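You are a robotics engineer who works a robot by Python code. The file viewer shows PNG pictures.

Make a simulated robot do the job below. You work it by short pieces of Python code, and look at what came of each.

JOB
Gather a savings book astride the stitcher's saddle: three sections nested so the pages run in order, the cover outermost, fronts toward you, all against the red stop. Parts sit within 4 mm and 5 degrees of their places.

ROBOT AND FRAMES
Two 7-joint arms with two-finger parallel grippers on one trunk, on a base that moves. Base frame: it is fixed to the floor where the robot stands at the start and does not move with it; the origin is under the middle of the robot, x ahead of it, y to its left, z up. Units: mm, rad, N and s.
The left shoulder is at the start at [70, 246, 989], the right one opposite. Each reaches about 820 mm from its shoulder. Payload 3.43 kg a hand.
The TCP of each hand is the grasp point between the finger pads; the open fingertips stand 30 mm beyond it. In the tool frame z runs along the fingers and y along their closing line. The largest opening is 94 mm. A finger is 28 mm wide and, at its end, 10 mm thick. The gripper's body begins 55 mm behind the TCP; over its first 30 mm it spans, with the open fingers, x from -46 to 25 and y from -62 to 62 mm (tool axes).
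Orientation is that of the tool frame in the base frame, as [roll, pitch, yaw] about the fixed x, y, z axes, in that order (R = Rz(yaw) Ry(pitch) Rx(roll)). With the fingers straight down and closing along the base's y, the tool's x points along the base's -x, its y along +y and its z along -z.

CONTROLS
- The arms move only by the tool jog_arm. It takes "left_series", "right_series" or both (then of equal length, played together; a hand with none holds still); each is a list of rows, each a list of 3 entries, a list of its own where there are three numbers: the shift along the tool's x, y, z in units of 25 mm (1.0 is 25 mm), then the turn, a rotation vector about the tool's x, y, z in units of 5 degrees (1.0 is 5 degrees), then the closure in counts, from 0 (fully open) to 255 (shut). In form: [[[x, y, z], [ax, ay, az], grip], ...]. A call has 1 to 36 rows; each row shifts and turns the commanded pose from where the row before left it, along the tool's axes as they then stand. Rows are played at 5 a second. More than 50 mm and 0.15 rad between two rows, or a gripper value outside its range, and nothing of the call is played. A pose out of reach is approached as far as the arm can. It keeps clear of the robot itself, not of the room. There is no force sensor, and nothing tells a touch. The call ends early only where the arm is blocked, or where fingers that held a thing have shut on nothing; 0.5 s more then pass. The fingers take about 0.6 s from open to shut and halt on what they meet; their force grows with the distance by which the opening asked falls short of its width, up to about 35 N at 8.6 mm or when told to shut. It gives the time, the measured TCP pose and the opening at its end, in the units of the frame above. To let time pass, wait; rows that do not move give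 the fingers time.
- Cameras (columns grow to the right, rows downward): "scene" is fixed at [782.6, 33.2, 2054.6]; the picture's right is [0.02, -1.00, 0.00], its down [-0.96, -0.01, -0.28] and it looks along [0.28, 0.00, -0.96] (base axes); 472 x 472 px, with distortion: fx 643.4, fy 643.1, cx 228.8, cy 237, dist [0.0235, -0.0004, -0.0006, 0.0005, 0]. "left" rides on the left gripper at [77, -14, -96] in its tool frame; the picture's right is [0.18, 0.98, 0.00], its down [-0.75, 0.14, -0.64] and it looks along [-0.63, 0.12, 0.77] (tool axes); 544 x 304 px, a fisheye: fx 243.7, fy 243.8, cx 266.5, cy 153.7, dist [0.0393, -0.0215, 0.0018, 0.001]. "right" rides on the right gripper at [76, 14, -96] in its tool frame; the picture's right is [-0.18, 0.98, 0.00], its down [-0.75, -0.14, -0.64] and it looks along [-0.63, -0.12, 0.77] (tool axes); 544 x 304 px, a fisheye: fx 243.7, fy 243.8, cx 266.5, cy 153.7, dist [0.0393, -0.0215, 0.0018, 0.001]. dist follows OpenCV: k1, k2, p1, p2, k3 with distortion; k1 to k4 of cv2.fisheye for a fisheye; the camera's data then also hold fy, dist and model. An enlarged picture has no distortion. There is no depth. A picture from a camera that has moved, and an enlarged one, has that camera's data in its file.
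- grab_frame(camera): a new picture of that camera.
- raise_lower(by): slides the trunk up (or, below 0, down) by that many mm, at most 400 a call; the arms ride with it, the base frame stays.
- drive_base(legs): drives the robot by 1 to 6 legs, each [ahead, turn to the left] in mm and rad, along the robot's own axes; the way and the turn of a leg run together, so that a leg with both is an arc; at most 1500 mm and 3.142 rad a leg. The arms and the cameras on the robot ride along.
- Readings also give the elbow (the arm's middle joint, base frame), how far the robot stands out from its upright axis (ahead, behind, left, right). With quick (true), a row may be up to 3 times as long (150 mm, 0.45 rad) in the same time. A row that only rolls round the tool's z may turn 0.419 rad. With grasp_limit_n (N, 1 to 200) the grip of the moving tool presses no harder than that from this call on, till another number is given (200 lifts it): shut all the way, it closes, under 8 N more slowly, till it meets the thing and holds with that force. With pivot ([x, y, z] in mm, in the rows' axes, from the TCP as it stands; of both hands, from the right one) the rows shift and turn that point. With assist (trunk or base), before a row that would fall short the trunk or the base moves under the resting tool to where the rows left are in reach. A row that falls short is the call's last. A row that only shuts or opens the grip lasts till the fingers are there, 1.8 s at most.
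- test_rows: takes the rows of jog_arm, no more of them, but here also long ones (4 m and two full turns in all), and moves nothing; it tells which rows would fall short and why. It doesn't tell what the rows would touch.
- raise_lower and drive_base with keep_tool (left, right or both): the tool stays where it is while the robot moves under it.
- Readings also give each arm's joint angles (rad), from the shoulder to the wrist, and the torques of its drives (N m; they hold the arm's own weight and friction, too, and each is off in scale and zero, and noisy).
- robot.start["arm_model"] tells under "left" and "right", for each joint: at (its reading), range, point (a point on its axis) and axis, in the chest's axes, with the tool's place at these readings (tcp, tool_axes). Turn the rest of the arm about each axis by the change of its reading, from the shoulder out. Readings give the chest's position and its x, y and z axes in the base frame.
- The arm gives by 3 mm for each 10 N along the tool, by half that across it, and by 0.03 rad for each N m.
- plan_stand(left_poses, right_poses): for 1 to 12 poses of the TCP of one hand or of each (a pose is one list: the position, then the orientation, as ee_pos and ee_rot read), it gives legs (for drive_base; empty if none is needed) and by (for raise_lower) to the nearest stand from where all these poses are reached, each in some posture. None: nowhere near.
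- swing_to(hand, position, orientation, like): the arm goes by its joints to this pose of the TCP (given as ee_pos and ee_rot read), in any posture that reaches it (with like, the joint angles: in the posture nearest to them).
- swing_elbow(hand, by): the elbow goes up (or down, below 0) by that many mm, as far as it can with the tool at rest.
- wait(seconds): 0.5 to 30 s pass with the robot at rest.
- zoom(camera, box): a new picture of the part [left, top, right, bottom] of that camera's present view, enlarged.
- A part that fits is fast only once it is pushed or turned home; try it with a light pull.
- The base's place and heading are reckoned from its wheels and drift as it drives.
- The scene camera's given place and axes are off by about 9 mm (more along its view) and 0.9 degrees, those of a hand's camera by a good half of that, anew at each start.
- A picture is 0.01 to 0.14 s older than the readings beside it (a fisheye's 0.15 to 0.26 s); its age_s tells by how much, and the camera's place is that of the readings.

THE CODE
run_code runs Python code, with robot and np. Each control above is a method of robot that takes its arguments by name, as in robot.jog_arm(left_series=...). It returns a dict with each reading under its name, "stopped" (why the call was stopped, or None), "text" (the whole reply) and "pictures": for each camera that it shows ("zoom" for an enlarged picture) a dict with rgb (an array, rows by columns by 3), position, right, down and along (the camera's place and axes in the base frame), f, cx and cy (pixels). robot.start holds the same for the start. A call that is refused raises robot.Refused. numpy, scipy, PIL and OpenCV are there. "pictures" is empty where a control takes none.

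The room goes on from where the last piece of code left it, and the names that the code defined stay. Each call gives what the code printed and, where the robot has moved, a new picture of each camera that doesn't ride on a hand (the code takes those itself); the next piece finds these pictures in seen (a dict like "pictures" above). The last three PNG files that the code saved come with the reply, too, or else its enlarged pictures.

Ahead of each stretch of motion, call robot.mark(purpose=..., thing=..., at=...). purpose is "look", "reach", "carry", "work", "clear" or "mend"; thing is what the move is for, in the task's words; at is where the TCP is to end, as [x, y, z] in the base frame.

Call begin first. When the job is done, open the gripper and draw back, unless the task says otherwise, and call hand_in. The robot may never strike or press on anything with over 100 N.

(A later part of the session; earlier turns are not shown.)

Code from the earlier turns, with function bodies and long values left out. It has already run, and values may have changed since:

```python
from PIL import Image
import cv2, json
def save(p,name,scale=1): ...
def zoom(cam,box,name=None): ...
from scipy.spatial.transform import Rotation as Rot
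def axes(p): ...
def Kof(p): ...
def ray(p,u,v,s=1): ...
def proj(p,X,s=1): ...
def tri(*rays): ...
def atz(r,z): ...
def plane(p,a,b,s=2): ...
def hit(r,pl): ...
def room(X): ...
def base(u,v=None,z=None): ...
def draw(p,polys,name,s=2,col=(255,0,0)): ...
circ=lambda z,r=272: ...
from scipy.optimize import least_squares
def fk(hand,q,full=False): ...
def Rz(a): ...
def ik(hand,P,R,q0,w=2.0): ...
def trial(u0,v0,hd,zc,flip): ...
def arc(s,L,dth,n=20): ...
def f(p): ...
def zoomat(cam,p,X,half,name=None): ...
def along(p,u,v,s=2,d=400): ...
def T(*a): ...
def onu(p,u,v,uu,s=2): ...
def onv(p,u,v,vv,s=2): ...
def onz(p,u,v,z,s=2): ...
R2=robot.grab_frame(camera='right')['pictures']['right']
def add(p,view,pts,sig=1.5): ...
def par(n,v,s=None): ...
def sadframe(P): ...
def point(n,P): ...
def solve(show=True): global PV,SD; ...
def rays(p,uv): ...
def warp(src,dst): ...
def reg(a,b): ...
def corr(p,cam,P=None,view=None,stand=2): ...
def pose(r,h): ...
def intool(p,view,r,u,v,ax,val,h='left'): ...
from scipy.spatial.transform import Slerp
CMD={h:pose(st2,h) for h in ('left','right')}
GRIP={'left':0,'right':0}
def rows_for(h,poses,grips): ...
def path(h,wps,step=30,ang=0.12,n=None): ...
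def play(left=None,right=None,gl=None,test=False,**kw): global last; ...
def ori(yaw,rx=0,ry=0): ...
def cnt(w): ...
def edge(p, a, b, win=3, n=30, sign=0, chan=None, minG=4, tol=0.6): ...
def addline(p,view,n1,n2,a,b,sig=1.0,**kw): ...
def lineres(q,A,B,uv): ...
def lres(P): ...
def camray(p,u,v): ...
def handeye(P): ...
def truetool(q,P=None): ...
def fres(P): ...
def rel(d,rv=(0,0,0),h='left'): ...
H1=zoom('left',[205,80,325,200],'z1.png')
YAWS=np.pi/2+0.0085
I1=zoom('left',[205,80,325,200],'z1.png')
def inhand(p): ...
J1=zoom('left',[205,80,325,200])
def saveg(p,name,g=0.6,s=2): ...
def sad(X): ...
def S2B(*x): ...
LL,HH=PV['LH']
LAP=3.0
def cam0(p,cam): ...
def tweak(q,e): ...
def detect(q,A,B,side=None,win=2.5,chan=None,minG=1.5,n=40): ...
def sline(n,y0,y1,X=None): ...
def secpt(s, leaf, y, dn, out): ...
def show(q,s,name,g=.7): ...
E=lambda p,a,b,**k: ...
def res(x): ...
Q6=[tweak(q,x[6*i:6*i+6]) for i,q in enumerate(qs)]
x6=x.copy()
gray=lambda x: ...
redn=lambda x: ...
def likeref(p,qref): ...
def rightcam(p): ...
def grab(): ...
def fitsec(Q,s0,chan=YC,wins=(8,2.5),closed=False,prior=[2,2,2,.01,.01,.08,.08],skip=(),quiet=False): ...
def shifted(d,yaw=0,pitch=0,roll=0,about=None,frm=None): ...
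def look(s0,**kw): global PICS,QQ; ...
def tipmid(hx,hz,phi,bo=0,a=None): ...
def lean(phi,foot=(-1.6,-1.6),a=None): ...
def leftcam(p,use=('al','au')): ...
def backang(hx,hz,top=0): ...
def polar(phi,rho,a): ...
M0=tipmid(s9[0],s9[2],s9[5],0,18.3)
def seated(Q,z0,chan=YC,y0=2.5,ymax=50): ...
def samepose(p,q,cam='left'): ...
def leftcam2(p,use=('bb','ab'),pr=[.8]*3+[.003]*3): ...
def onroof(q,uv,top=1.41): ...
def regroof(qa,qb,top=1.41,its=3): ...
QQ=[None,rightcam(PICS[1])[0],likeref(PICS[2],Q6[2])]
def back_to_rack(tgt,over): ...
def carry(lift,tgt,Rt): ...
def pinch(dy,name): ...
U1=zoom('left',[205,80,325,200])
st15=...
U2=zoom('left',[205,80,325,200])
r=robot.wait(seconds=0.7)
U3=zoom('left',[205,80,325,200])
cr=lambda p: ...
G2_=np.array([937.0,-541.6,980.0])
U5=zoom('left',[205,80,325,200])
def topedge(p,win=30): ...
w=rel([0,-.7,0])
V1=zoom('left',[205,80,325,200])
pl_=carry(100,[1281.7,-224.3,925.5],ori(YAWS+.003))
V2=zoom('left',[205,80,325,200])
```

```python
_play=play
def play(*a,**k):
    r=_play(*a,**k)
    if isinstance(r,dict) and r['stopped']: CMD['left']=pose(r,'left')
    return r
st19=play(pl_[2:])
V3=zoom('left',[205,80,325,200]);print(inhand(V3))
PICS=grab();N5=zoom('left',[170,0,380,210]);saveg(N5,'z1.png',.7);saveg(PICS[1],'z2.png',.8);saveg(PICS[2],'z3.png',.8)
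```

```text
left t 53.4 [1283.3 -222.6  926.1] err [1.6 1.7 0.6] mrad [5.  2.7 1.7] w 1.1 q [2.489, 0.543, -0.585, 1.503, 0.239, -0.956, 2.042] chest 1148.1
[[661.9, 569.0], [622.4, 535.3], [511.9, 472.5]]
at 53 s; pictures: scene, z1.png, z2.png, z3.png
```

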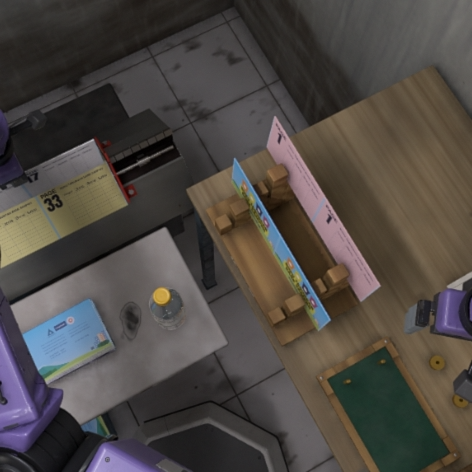

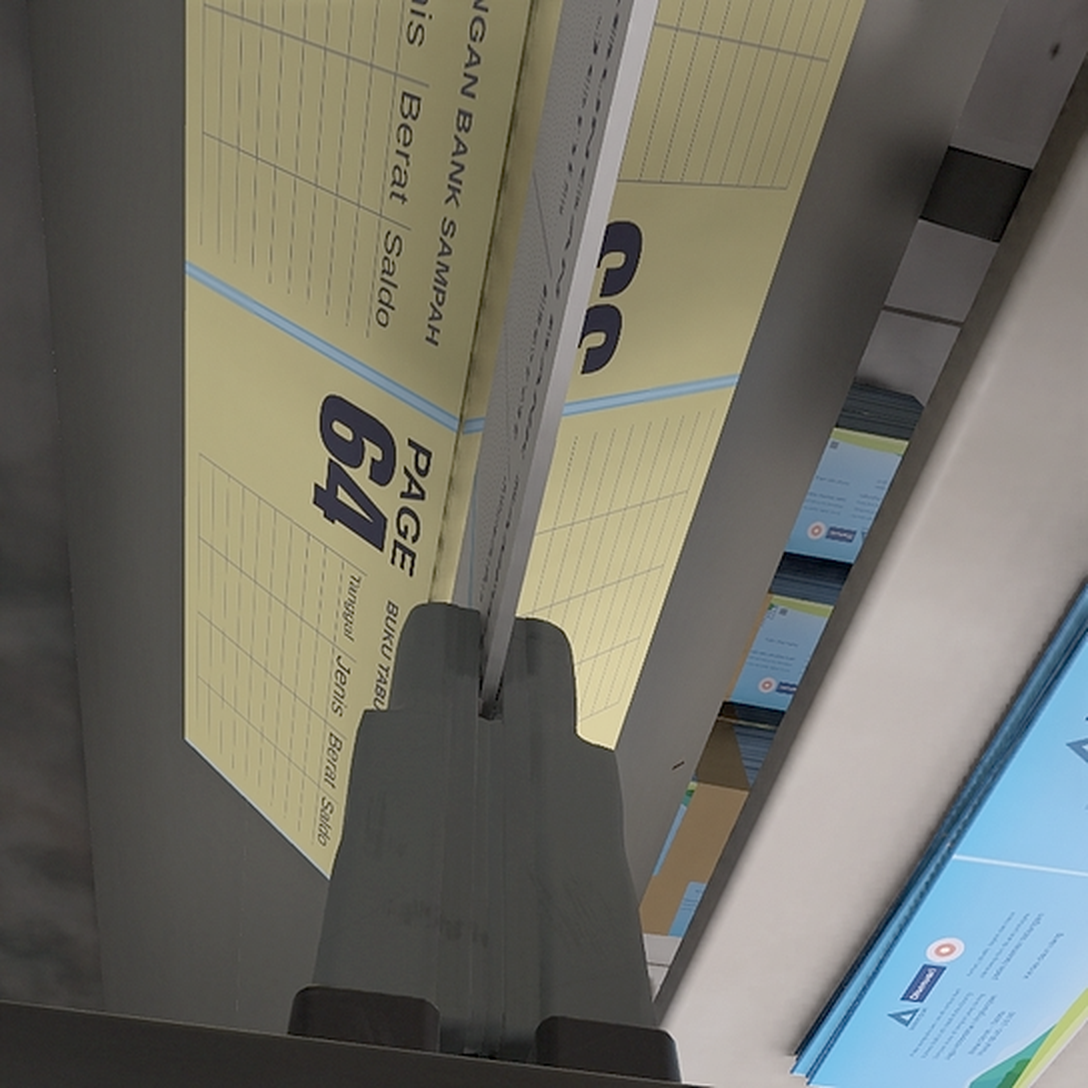

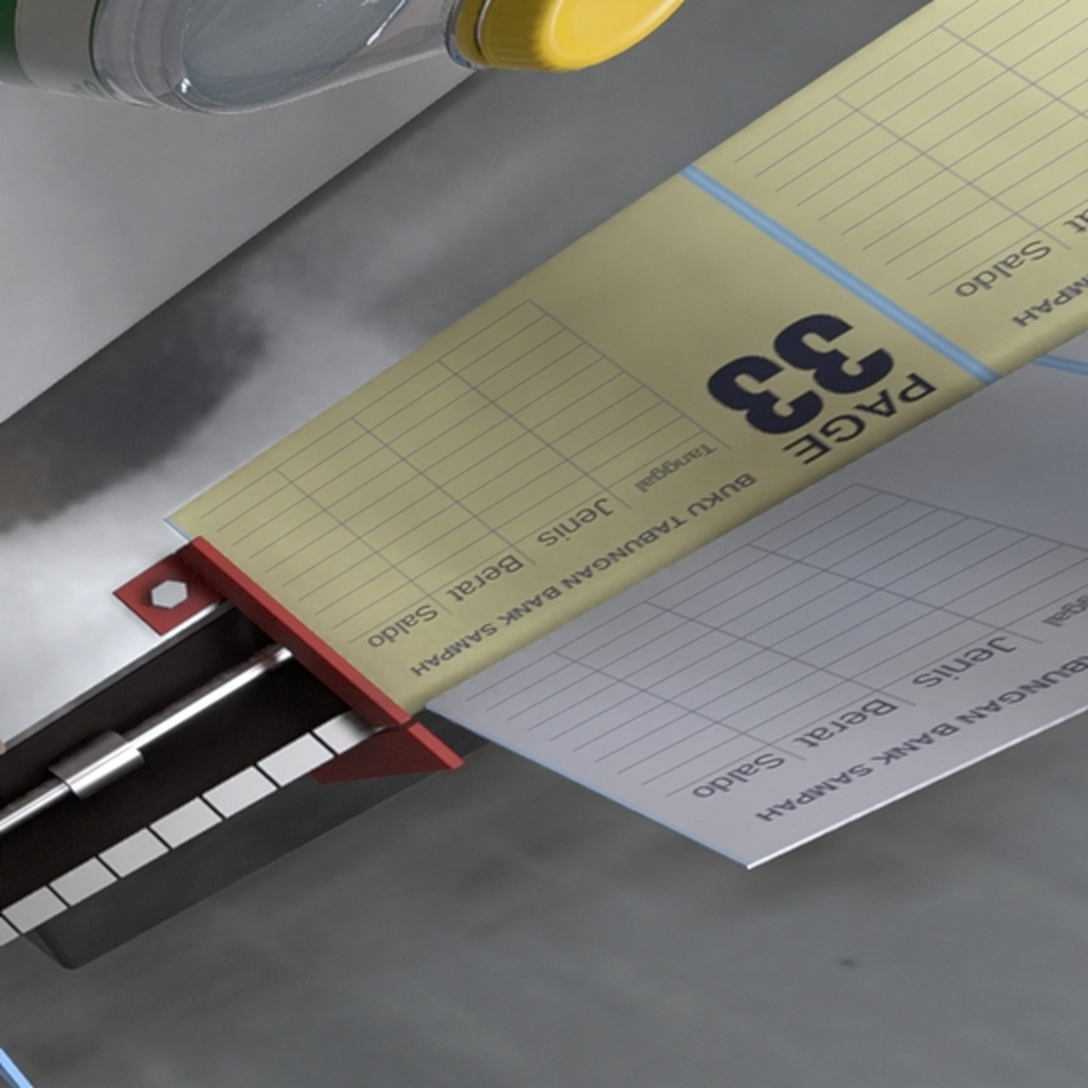

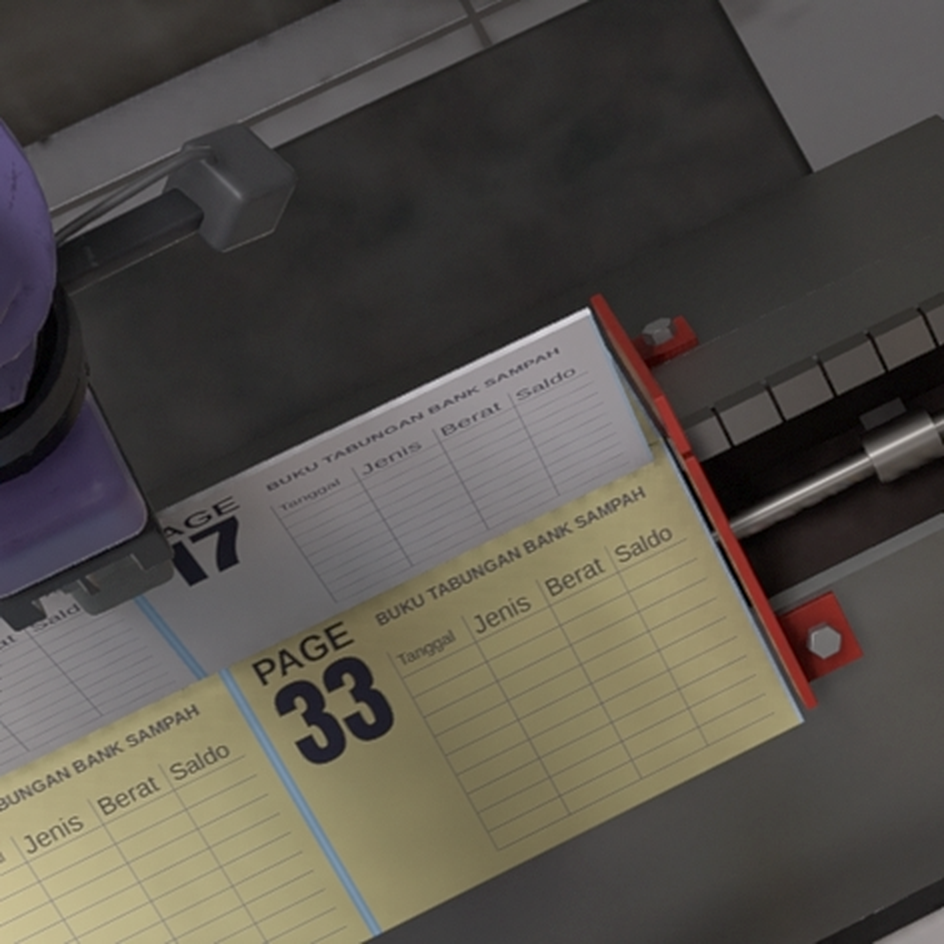

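```python
def leftcam3(p,nseat):
    z0=1.414*(nseat-1);ss=np.array([0,LL/2+2.7,z0,0,0,np.pi/4,-np.pi/4])
    Ls={'pf':(secpt(ss,'f',-60,HH,1),secpt(ss,'f',150,HH,1),[1,0,0],.6),'pb':(secpt(ss,'b',-60,HH-LAP,1),secpt(ss,'b',155,HH-LAP,1),[-1,0,0],.6),'bb':(*sline('bb',130,480),[-1,0,0],1.),'ab':(*sline('ab',100,410),None,1.)}
    q0=tweak(cam0(p,'left'),x6[:6]+[.8,0,0,0,0,0]);q=q0
    for win,ns in ((10,('pf','pb')),(2.5,Ls)):
        ob=[]
        for n in ns:
            A,B,sd_,sg=Ls[n];uv=detect(q,A,B,side=sd_,win=win,minG=.6,n=50)
            if uv is not None: ob.append((n,uv))
        e=least_squares(lambda e:np.concatenate([e/([.8]*3+[.003]*3)]+[lineres(tweak(q0,e),S2B(Ls[n][0]),S2B(Ls[n][1]),uv)/Ls[n][3] for n,uv in ob]),np.zeros(6),x_scale='jac',loss='soft_l1',f_scale=2)
        q=tweak(q0,e.x)
    return q,[n for n,_ in ob],e.fun
def fitsec(Q,s0,chan,wins=(8,2.5),closed=False,prior=[2,2,2,.01,.01,.08,.08],skip=()):
    s=np.array(s0,float)
    for win in wins:
        ob=[]
        spec=[('Lbf',0,('b',-110,HH-LAP,1),('b',50,HH-LAP,1),('b',0,HH/2,1)),('Lft',0,('f',-70,0,1),('f',-22,0,1),('b',-70,0,1)),('Lff',0,('f',-110,HH,1),('f',50,HH,1),('f',0,HH/2,1)),
              ('Rff',1,('f',-150,HH,1),('f',-8,HH,1),('f',-150,HH/2,1)),('Rt',1,('f',-155,0,1),('f',-30,0,1),('f',-155,30,1)),
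              ('Sff',2,('f',-155,HH,1),('f',50,HH,1),('f',-155,HH/2,1)),('St',2,('b',-155,0,1),('b',-40,0,1),('f',-155,30,1)),('Se',2,('f',-LL/2,10,1),('f',-LL/2,HH-5,1),('f',0,10,1))]
        for n,i,a,b,c in spec:
            if n in skip or (n=='Lft' and s[5]>.08) or (n=='Lff' and s[5]<.16):continue
            if n=='Rt' and s[5]<.45: a=('b',)+a[1:];b=('b',)+b[1:]
            A,B,C=[secpt(s,*k) for k in (a,b,c)];d=(B-A)/np.linalg.norm(B-A);sd_=C-A-d*((C-A)@d)
            uv=detect(Q[i],A,B,side=sd_/np.linalg.norm(sd_),win=win*(1.5 if i==0 else 1),chan=[0,0,1] if n in('Se','St','Rt') else chan,minG=1.5)
            if uv is not None: ob.append((n,i,a,b,uv))
        def f(x): return np.concatenate([(x-s0)/prior,[(x[5]-x[6])/1e-4*closed]]+[lineres(Q[i],S2B(secpt(x,*a)),S2B(secpt(x,*b)),uv)/.7 for n,i,a,b,uv in ob])
        r_=least_squares(f,s,x_scale='jac',loss='soft_l1',f_scale=2);s=r_.x
    print({o[0]:r_.fun[8+2*j:10+2*j].round(1).tolist() for j,o in enumerate(ob)})
    print('hinge',s[:3],'yaw,pitch mrad',1000*s[3:5],'tilts deg',np.degrees(s[5:]))
    print('front foot',secpt(s,'f',-LL/2,HH,0),secpt(s,'f',LL/2,HH,0),'back foot',secpt(s,'b',-LL/2,HH-LAP,0),secpt(s,'b',LL/2,HH-LAP,0))
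    return s
def look(s0,nseat,chan,**kw):
    global PICS,QQ,WIDE
    PICS=grab();WIDE=zoom('left',[170,0,380,210]);qw,used,fun=leftcam3(WIDE,nseat);qr,sh=rightcam(PICS[1]);QQ=[samepose(PICS[0],qw),qr,likeref(PICS[2],Q6[2])]
    Pt,Rt=truetool(qw);print(used,fun,'right shift',sh,'tool',sad(Pt))
    if s0 is None: s0=np.r_[sad(Pt+Rt@[-4,0,13]),0,0,0,0]
    return fitsec(QQ,np.array(s0,float),chan,**kw)
CW=[-.5,-.5,1]
s19=look(None,1,CW,closed=True)
show(QQ[0],s19,'z1.png')
```

```text
['pf', 'pb', 'bb', 'ab'] [ 0.5  3.1 -4.5  0.8  0.6 -1.5  3.8  1.3 -0.9 -0.9 -0.4  2.8 -2.1 -2.3] right shift [ 0.1 -0.1] tool [ -5.8 163.2 134.3]
{'Lbf': [0.3, 1.2], 'Lft': [0.5, -1.6], 'Rff': [-1.8, -1.8], 'Rt': [0.8, 1.0], 'Sff': [-3.2, -0.6], 'St': [0.9, 2.0], 'Se': [-0.3, 0.4]}
hinge [ -6.3 168.6 119.4] yaw,pitch mrad [2.2 6.8] tilts deg [-0.2 -0.2]
front foot [-5.6  8.3  4.9] [ -6.3 330.4   7.1] back foot [-5.6  8.2  7.9] [ -6.3 330.4  10.1]
at 53 s; pictures: z1.png
```

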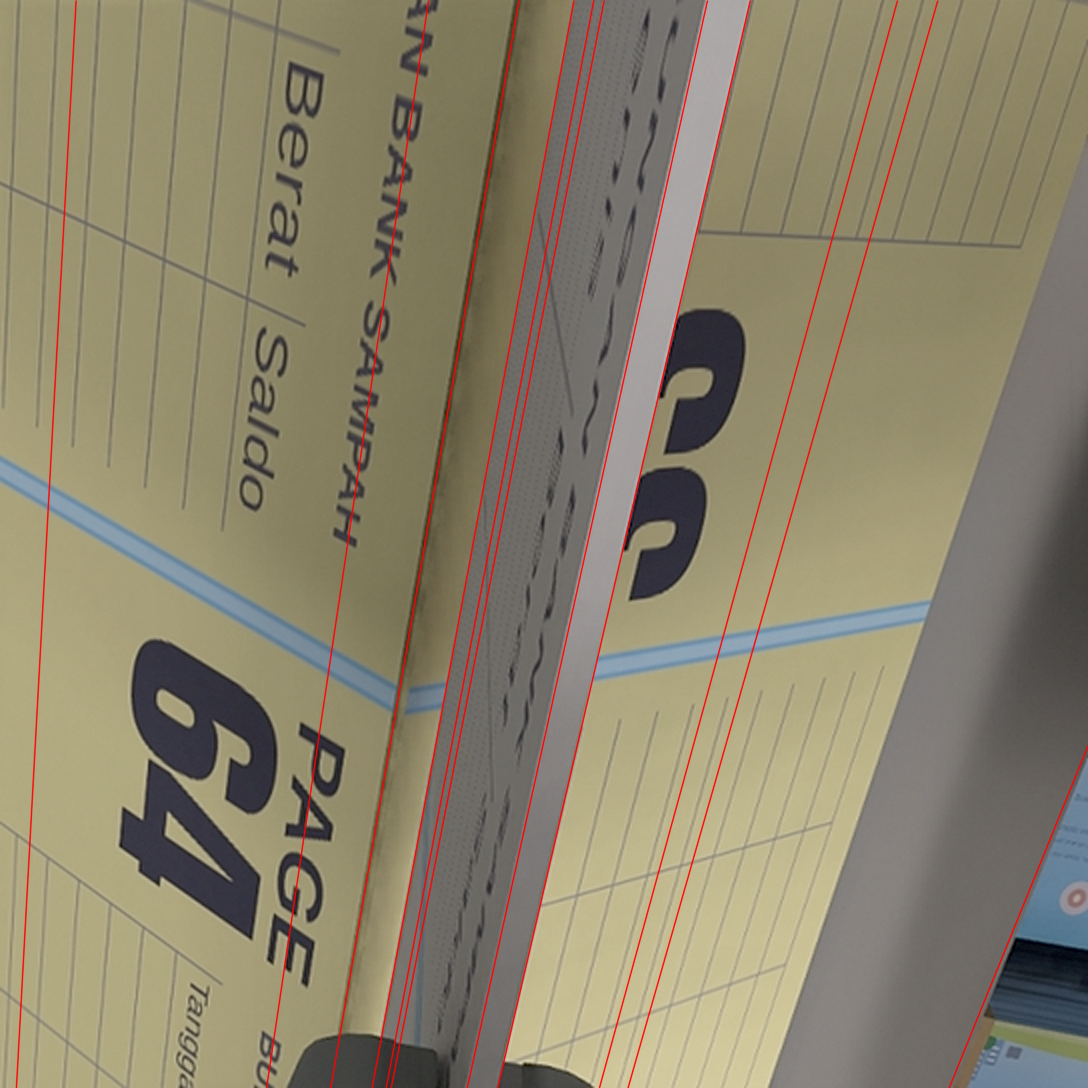

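```python
REF=CMD['left']
st20=play([shifted([0,-3.5,-3],pitch=-.002,frm=REF),shifted([.5,-6,-6.5],yaw=-.001,pitch=-.004,frm=REF)])
s20=look(s19+[.5,-5.8,-6.5,0,-.004,0,0],1,CW,closed=True)
```

```text
left t 54.3 [1284.3 -229.   919.1] err [2.  1.2 0.1] mrad [-3.  -0.6  0.6] w 1.1 q [2.471, 0.55, -0.569, 1.499, 0.241, -0.935, 2.037] chest 1148.1
['pf', 'pb', 'bb', 'ab'] [ 1.6  4.8 -4.8  0.7  0.5 -1.   3.7  1.5 -0.3 -1.  -1.4  2.8 -2.7 -2.4] right shift [-0.1  0.4] tool [ -5.3 158.5 128.5]
{'Lbf': [0.8, 0.3], 'Lft': [0.1, -0.1], 'Rff': [-0.7, 0.2], 'Rt': [1.4, 2.0], 'Sff': [-3.6, -2.5], 'St': [-0.8, -0.8], 'Se': [-0.4, 0.4]}
hinge [ -5.7 162.8 113.5] yaw,pitch mrad [-0.6 -6.1] tilts deg [-0.3 -0.3]
front foot [-5.2  1.   1.1] [ -5.  323.2  -0.9] back foot [-5.2  1.   4.1] [ -5.  323.2   2.1]
at 54 s; pictures: scene, 163_zoom.png, 164_zoom.png, 165_zoom.png
```

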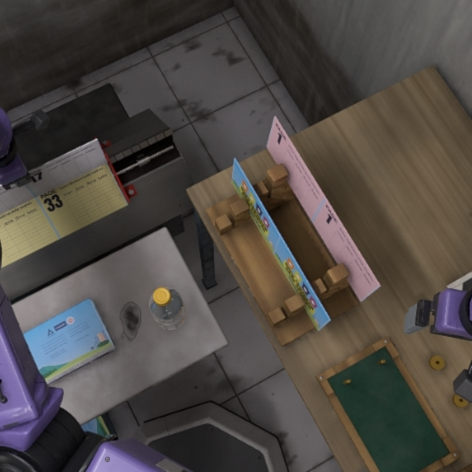

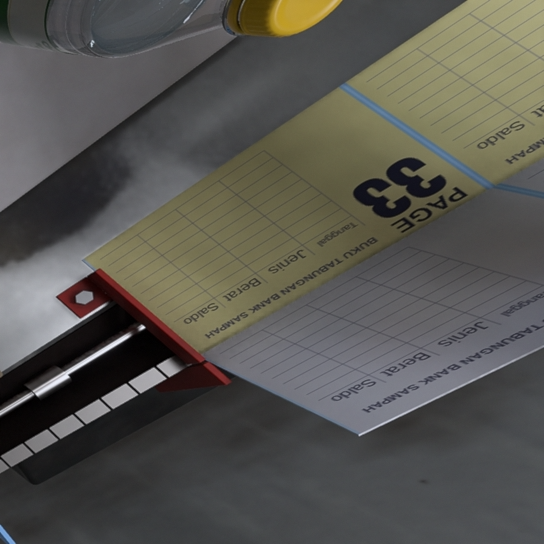

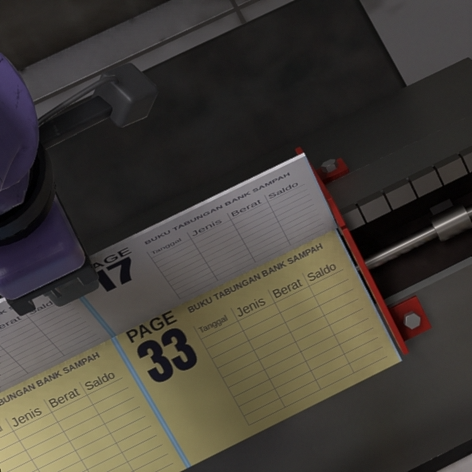

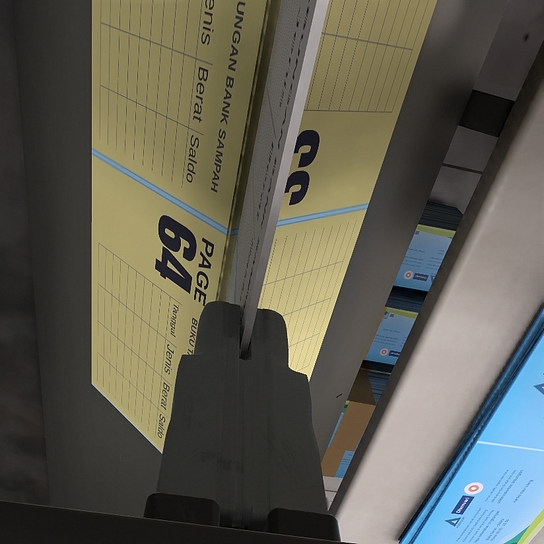

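```python
AA=19.5
def catch(s,nseat,dpitch,dyaw=0,dy=0,name=''):
    global REF,M0,ADJ
    top=1.414*nseat;zc=top-.7;foot=(-(top-(zc-1.65)),zc-1.65)
    REF=CMD['left'];M0=tipmid(s[0],s[2],0)-[0,dy,0];ADJ=dict(pitch=dpitch,yaw=dyaw,frm=REF)
    tg=[tipmid(min(-4.2,(s[0]+foot[0])/2),HH+foot[1],0)]+[lean(p,foot) for p in (0,2,4,6)]
    robot.mark(purpose='work',thing='open the %s on the saddle ridge'%name,at=shifted(tg[-1]-M0)[0].tolist())
    r=play([shifted(t-M0,**ADJ) for t in tg])
    return np.array([foot[0]+HH*np.sin(.105),s[1]+dy,foot[1]+HH*np.cos(.105),0,0,.105,0])
g=catch(s20,1,.004,.001,name='section with page 17')
s21=look(g,1,CW)
M2=zoomat('right',R2,S2B(5,5,30),11);Image.fromarray(np.hstack([PICS[0]['rgb'],M2['rgb']])).save('z1.png')
```

```text
left t 56.4 [1297.2 -228.8  918.4] err [0.7 1.3 0.9] mrad [-0.1  4.6 -0.4] w 3.2 q [2.428, 0.572, -0.552, 1.419, 0.257, -0.984, 2.049] chest 1148.1
['pf', 'pb', 'bb', 'ab'] [ 0.9  0.3 -0.1  0.9  1.5 -0.6  0.1 -0.6  0.6  0.3 -4.5  1.1  0.4  0.2] right shift [-0.1  0.4] tool [  8.1 157.7 123.8]
{'Lbf': [-0.0, 0.0], 'Rff': [-0.3, -0.9], 'Rt': [0.7, 0.1], 'Sff': [0.2, 0.5], 'St': [-0.1, -0.2], 'Se': [-0.6, 0.6]}
hinge [  9.7 162.8 110.7] yaw,pitch mrad [ 0.4 -2.2] tilts deg [ 6.1 -0.3]
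front foot [-2.3  1.4 -1.7] [ -2.5 323.6  -2.4] back foot [10.3  1.4  0.7] [ 10.2 323.6  -0. ]
at 56 s; pictures: scene, z1.png
```

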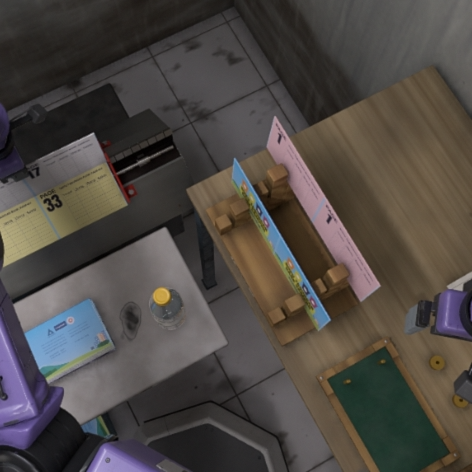

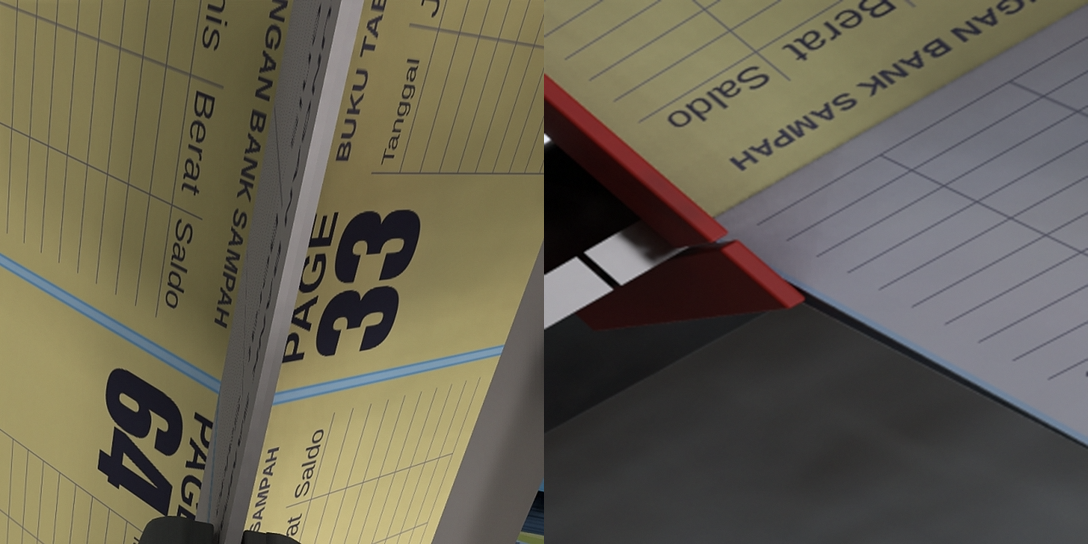

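```python
def frontang(hx,hz,top): return np.pi/4-np.arcsin((hz-hx-top)/np.sqrt(2)/HH)
def spread(nseat,dy,name):
    top=1.414*nseat
    hp=[(15,107),(21,103),(27,96),(29,88),(27,83),(20,81.5),(12,79.5),(5,76),(1,69),(0,60),(0,51),(0,43),(0,38)]
    tg=[]
    for i,(hx,hz) in enumerate(hp):
        hz+=top;tg.append(tipmid(hx,hz,frontang(hx,hz,top),backang(hx,hz,top))+[0,dy*np.clip((i-4)/6,0,1),0])
    ps=[shifted(t-M0,**ADJ) for t in tg];robot.mark(purpose='carry',thing=name,at=ps[-1][0].tolist())
    play(ps);hz=hp[-1][1]+top
    return np.array([0,LL/2+.5,hz,0,0,frontang(0,hz,top),-backang(0,hz,top)])
g=spread(1,-1.2,'section with page 17')
s22=look(g,1,CW,skip=('Lbf','Lff','St'))
saveg(WIDE,'z1.png',.7,1);saveg(PICS[1],'z2.png',.8,1);saveg(PICS[2],'z3.png',.8)
```

```text
left t 59.6 [1289.  -229.2  848.9] err [1.1 2.3 0.6] mrad [-4.   0.5  1.6] w 16.9 q [2.274, 0.634, -0.468, 1.414, 0.225, -0.824, 1.995] chest 1147.7
['pf', 'pb', 'bb', 'ab'] [ 0.5  2.2 -2.7  1.2  0.9 -0.8  2.1  1.3 -0.9 -1.1  1.9  1.1 -3.8 -2.4] right shift [-0.   0.1] tool [ -0.2 155.9  56.5]
{'Rff': [-1.5, -2.8], 'Rt': [1.5, 0.6], 'Sff': [0.4, 0.4], 'Se': [-0.7, 0.7]}
hinge [ -1.3 162.   35.4] yaw,pitch mrad [0.1 0.3] tilts deg [ 32.9 -30.9]
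front foot [-62.9   0.9 -59.8] [-62.9 323.1 -59.7] back foot [ 55.4   0.9 -59.3] [ 55.4 323.1 -59.2]
at 60 s; pictures: scene, z1.png, z2.png, z3.png
```

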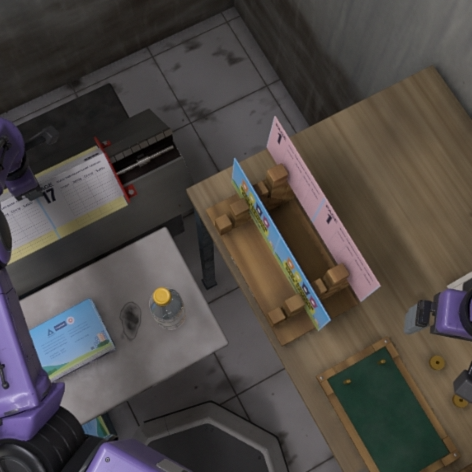

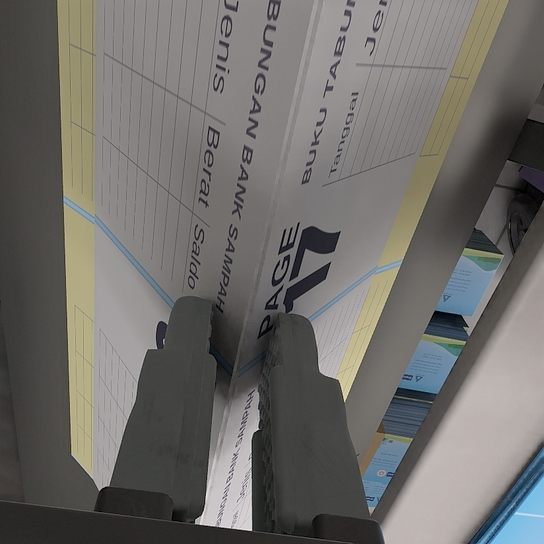

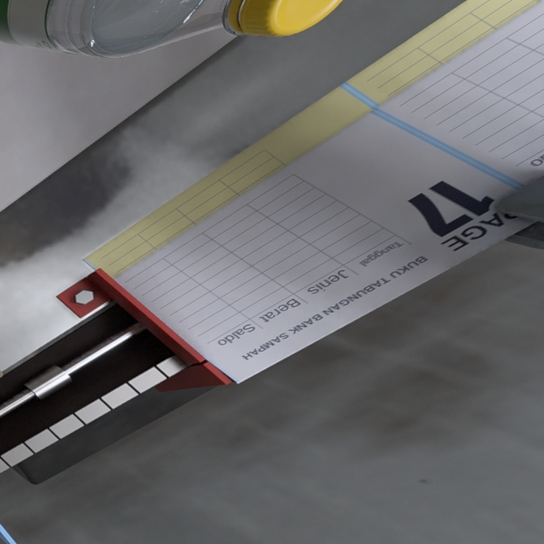

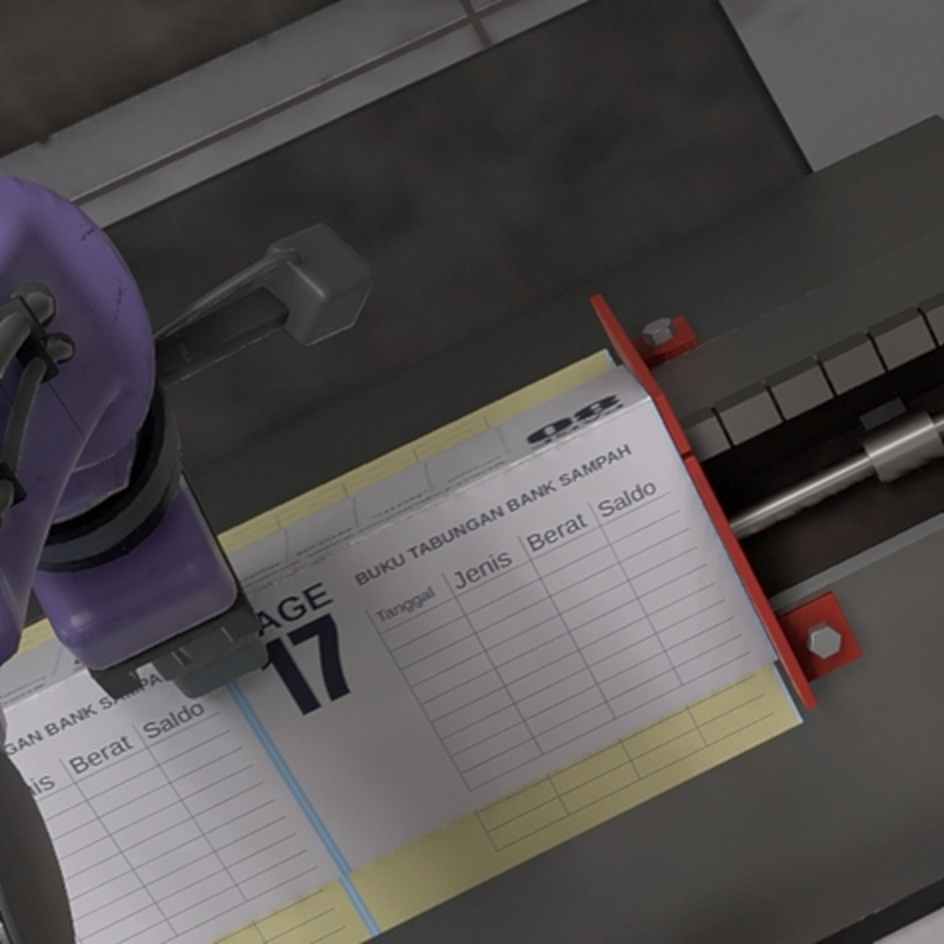

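```python
def release(name):
    w=CMD['left'];w1=shifted([0,0,-3]);robot.mark(purpose='clear',thing=name,at=w1[0].tolist())
    return play([w1,w1],gl=cnt(26))
release('section with page 17')
GP=np.array([937.5,-652.9,1101.1])
pl_=back_to_rack(GP+[0,0,30],1150)
print(play(pl_,test=True))
PICS=grab();QQ=[None,rightcam(PICS[1])[0],likeref(PICS[2],Q6[2])];sW=seated(QQ,1.4,chan=[0,0,1],y0=1)
saveg(PICS[2],'z1.png',.8)
```

```text
left t 60.4 [1288.1 -230.6  844.7] err [ 0.2  0.8 -0.6] mrad [-4.   0.5  1.6] w 26.2 q [2.264, 0.634, -0.461, 1.41, 0.225, -0.819, 1.995] chest 1147.7
every row is in reach
['Rff', 'Rt', 'Sff', 'Sbf', 'Se', 'Seb'] [ 0.1 -2.3  0.1  1.8 -0.4  0.6 -0.6  0.6 -0.5  0.5  0.5 -0.6] 
hinge [ -2.3 162.5   3.7] gap 1.44 mrad [ 0.7 -4.5] tilts [ 44.1 -45. ]
at 60 s; pictures: scene, z1.png
```

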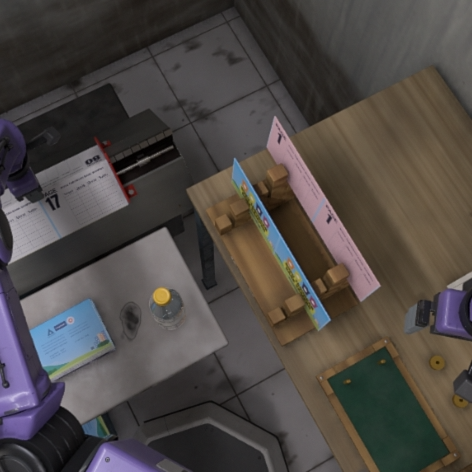

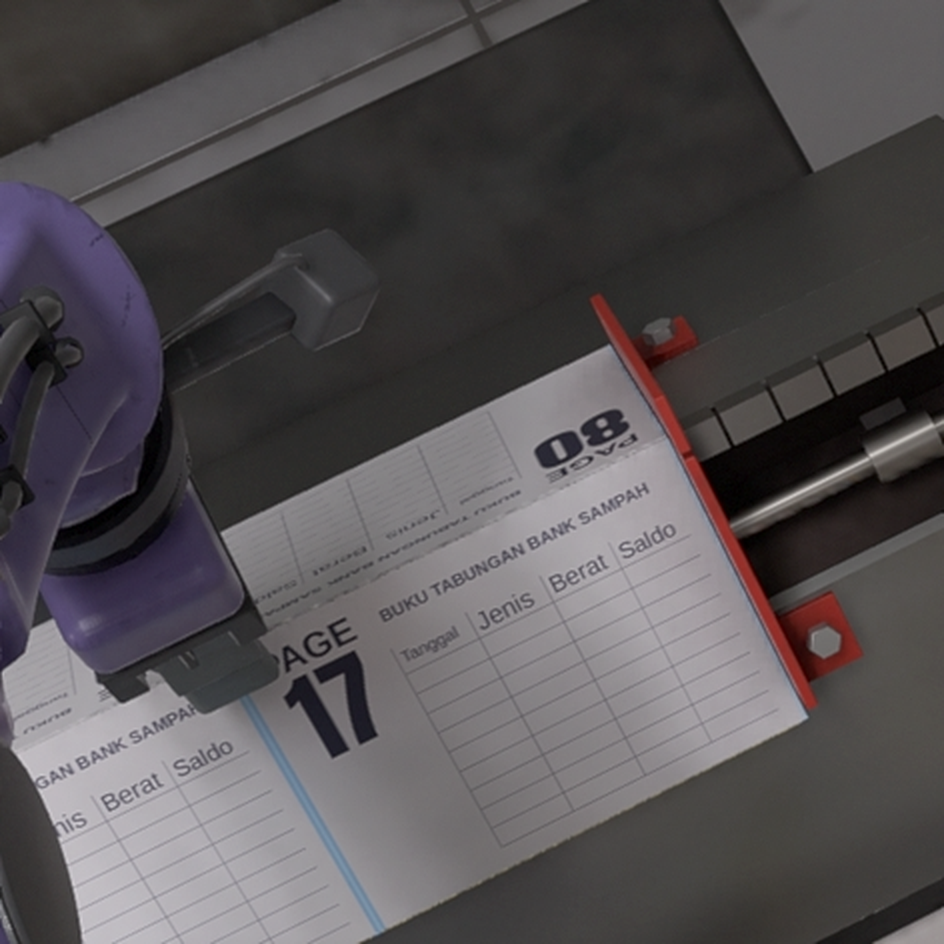

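```python
def back_to_rack(tgt,over):
    P0,R0_=CMD['left'];p0=room(P0);tgt=np.array(tgt,float);sl=Slerp([0,1],Rot.from_matrix([R0_,ori(.018)]))
    def w(s,z):
        x=p0+(tgt-p0)*s;return base(x[0],x[1],z),sl(s).as_matrix()
    return path('left',[w(0,p0[2]+30),w(.13,p0[2]+.5*(over-p0[2])),w(.55,over-5),w(.92,over),w(1,tgt[2]+33),w(1,tgt[2])],step=35,ang=.12)
robot.mark(purpose='reach',thing='section with page 1',at=base(GP).tolist())
pl_=back_to_rack(GP,1158);print(len(pl_));st23=play(pl_)
W1=zoom('left',[205,80,325,200]);saveg(W1,'z1.png',.7)
```

```text
27
left t 66.4 [ 937.5 -651.5 1100.7] err [-0.   1.4 -0.4] mrad [ 3.6 -0.9  1.9] w 26.2 q [2.443, -0.197, 0.291, 1.105, 0.421, -1.574, 1.813] chest 1148.3
at 66 s; pictures: scene, z1.png
```

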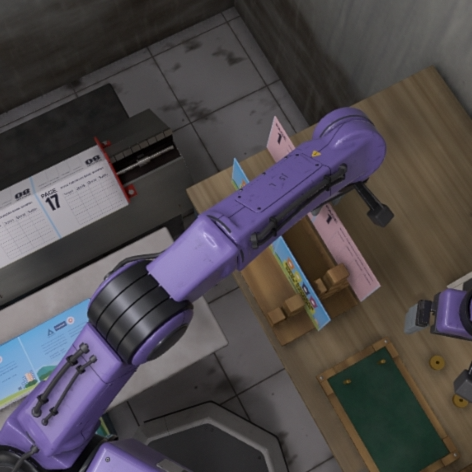

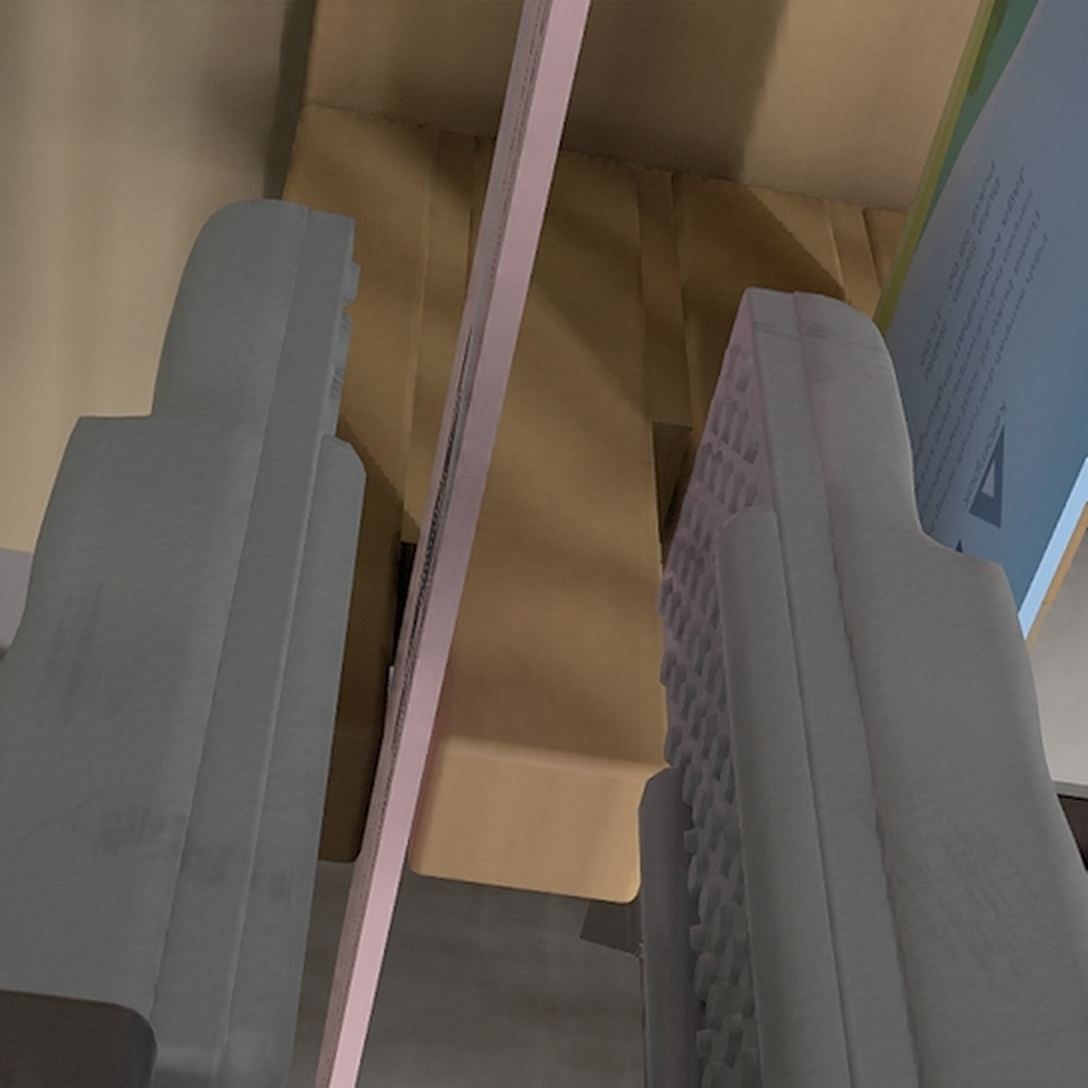

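```python
w=rel([0,.8,0])
st24=play([w,w,w],gl=[GRIP['left'],255,255],grasp_limit_n=6)
V1=zoom('left',[205,80,325,200]);print(inhand(V1))
robot.mark(purpose='carry',thing='section with page 1',at=S2B(0,160,60).tolist())
def carry(lift,tgt,Rt):
    P0,R0_=CMD['left'];p0=room(P0);tgt=np.array(tgt,float);zt=p0[2]+lift
    sl=Slerp([0,1],Rot.from_matrix([R0_,Rt]))
    def w(s,z):
        x=p0+(tgt-p0)*s;return base(x[0],x[1],z),sl(s**1.15).as_matrix()
    return path('left',[w(0,p0[2]+lift*.45),w(0,zt-14),w(.08,zt+4),w(.55,zt),w(.87,tgt[2]+80),w(1,tgt[2]+35),w(1,tgt[2])],step=31,ang=.125)
pl_=carry(70,[1282,-225.5,924.5],ori(YAWS+.003));tt=play(pl_,test=True);print(len(pl_),tt)
if 'every row' in tt:
    st25=play(pl_)
    if not st25['stopped']:
        V3=zoom('left',[205,80,325,200]);print(inhand(V3))
        CP=[1,-1,0]
        s25=look(None,2,CP,closed=True)
        show(QQ[0],s25,'z1.png');saveg(PICS[1],'z2.png',.8,1);saveg(PICS[2],'z3.png',.8,1)
```

```text
left t 68.4 [ 937.3 -650.9 1101.1] err [-0.1  1.2  0. ] mrad [ 3.6 -0.9  1.9] w 0.6 q [2.447, -0.197, 0.291, 1.108, 0.421, -1.573, 1.813] chest 1148.3
[[656.0, 564.8], [618.1, 532.1], [511.0, 471.5]]
29 every row is in reach
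left t 74.8 [1282.7 -223.3  924.5] err [0.7 2.2 0. ] mrad [ 6.   0.7 -0.4] w 0.6 q [2.499, 0.557, -0.571, 1.506, 0.201, -0.951, 2.066] chest 1146.6
[[655.4, 565.1], [618.4, 532.1], [510.9, 471.5]]
['pf', 'pb', 'bb', 'ab'] [ 0.2  2.5 -3.8  1.  -0.2 -2.3  3.1  1.1 -0.5 -0.9 -0.9  3.  -2.2 -1.9] right shift [ 0.3 -0.2] tool [ -6.7 164.1 132.6]
{'Lbf': [0.9, 0.2], 'Lft': [-0.2, -0.1], 'Rff': [-1.1, -0.4], 'Rt': [0.5, 1.0], 'Sff': [-2.9, -1.6], 'St': [0.4, 0.9], 'Se': [-0.3, 0.2]}
hinge [ -7.  166.7 115.8] yaw,pitch mrad [0.3 2. ] tilts deg [-0.2 -0.2]
front foot [-6.5  5.8  2.1] [ -6.6 328.    2.7] back foot [-6.5  5.8  5.1] [ -6.6 328.    5.7]
at 75 s; pictures: scene, z1.png, z2.png, z3.png
```

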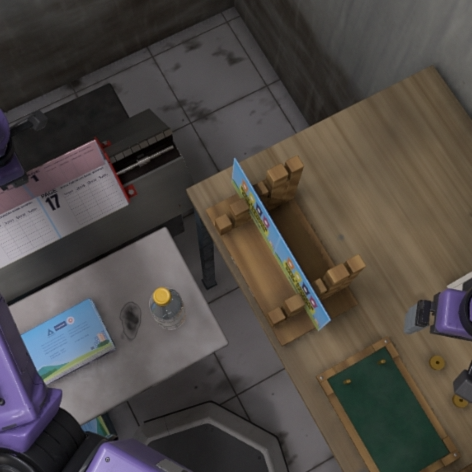

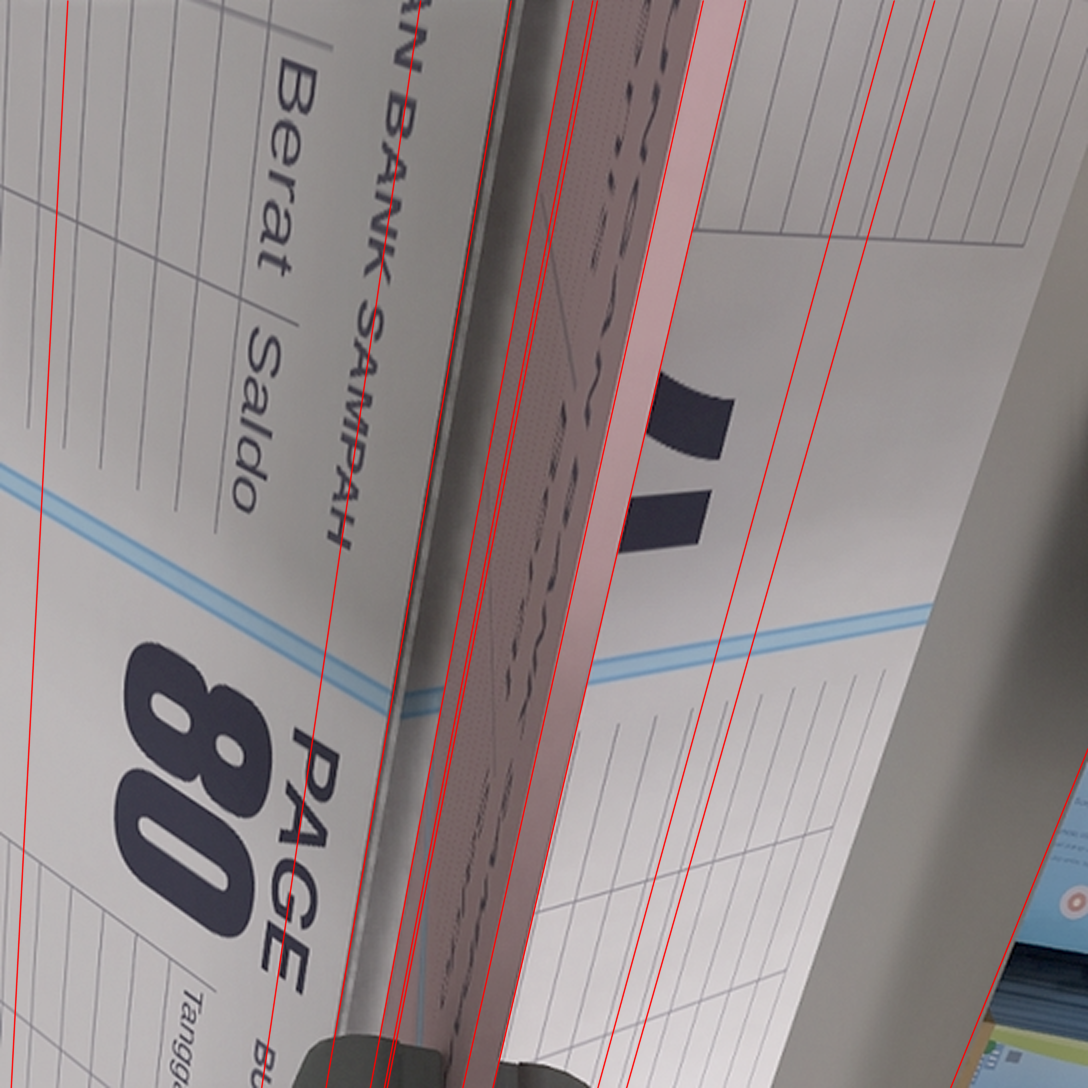

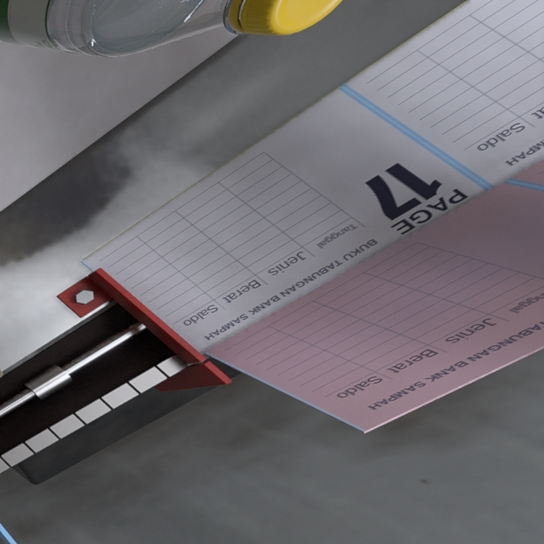

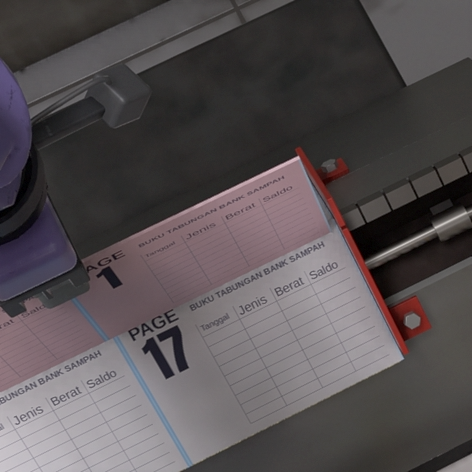

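```python
REF=CMD['left']
st26=play([shifted([.7,-2,-.8],pitch=.002,frm=REF),shifted([1.4,-3.6,-1.6],pitch=.003,frm=REF)])
s26=look(s25+[1.4,-3.6,-1.6,0,0,0,0],2,CP,closed=True);save(PICS[2],'z1.png',.5)
```

```text
left t 75.6 [1283.4 -227.9  923.3] err [-0.   1.2  0.4] mrad [ 3.   0.6 -0.4] w 0.6 q [2.487, 0.557, -0.56, 1.494, 0.204, -0.953, 2.072] chest 1146.6
['pf', 'pb', 'bb', 'ab'] [ 2.2  5.7 -3.8  1.   0.9 -0.9  4.5  1.3 -0.4 -0.6 -1.5  2.4 -2.3 -2.9] right shift [0.1 0.4] tool [ -5.1 159.4 131.8]
{'Lbf': [0.6, -0.1], 'Lft': [-0.4, 0.0], 'Rff': [-0.8, -1.0], 'Rt': [0.2, 0.1], 'Sff': [-1.1, -0.0], 'St': [1.2, 1.7], 'Se': [-0.2, 0.2]}
hinge [ -5.5 162.5 114.2] yaw,pitch mrad [1.8 2.6] tilts deg [-0.1 -0.1]
front foot [-5.   1.7  0.4] [ -5.5 323.9   1.3] back foot [-5.   1.7  3.4] [ -5.5 323.9   4.3]
at 76 s; pictures: scene, z1.png
```

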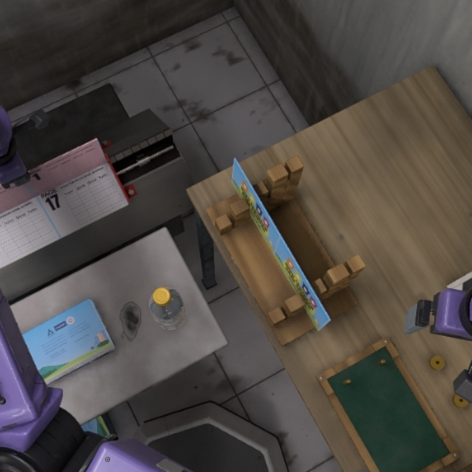

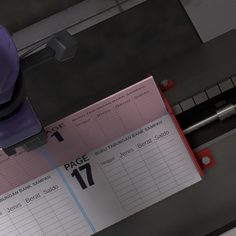

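```python
AA=17.5
g=catch(s26,2,.0,-.001,dy=.2,name='section with page 1')
s27=look(g,2,CP)
M2=zoomat('right',R2,S2B(5,5,30),11);Image.fromarray(np.hstack([PICS[0]['rgb'],M2['rgb']])).save('z1.png')
```

```text
left t 77.6 [1297.5 -228.5  921.6] err [-0.1  0.3 -0.5] mrad [ 0.9  8.6 -0.3] w 2.9 q [2.449, 0.585, -0.543, 1.415, 0.222, -1.007, 2.077] chest 1146.6
['pf', 'pb', 'bb', 'ab'] [ 2.   2.2 -1.8  0.8  0.9 -1.4  2.2  0.7  0.  -0.3 -2.8  1.7 -1.6 -1.6] right shift [-0.1  0.4] tool [  8.9 159.2 129.9]
{'Rff': [0.8, 0.1], 'Rt': [-0.0, -0.6], 'Sff': [-0.5, 0.0], 'St': [0.2, 0.1], 'Se': [-0.2, 0.2]}
hinge [  9.5 162.6 112.7] yaw,pitch mrad [-1.8  2.3] tilts deg [5.6 0.7]
front foot [-1.9  1.8 -0.5] [ -1.4 323.9   0.3] back foot [7.8 1.7 2. ] [  8.4 323.9   2.7]
at 78 s; pictures: scene, z1.png
```

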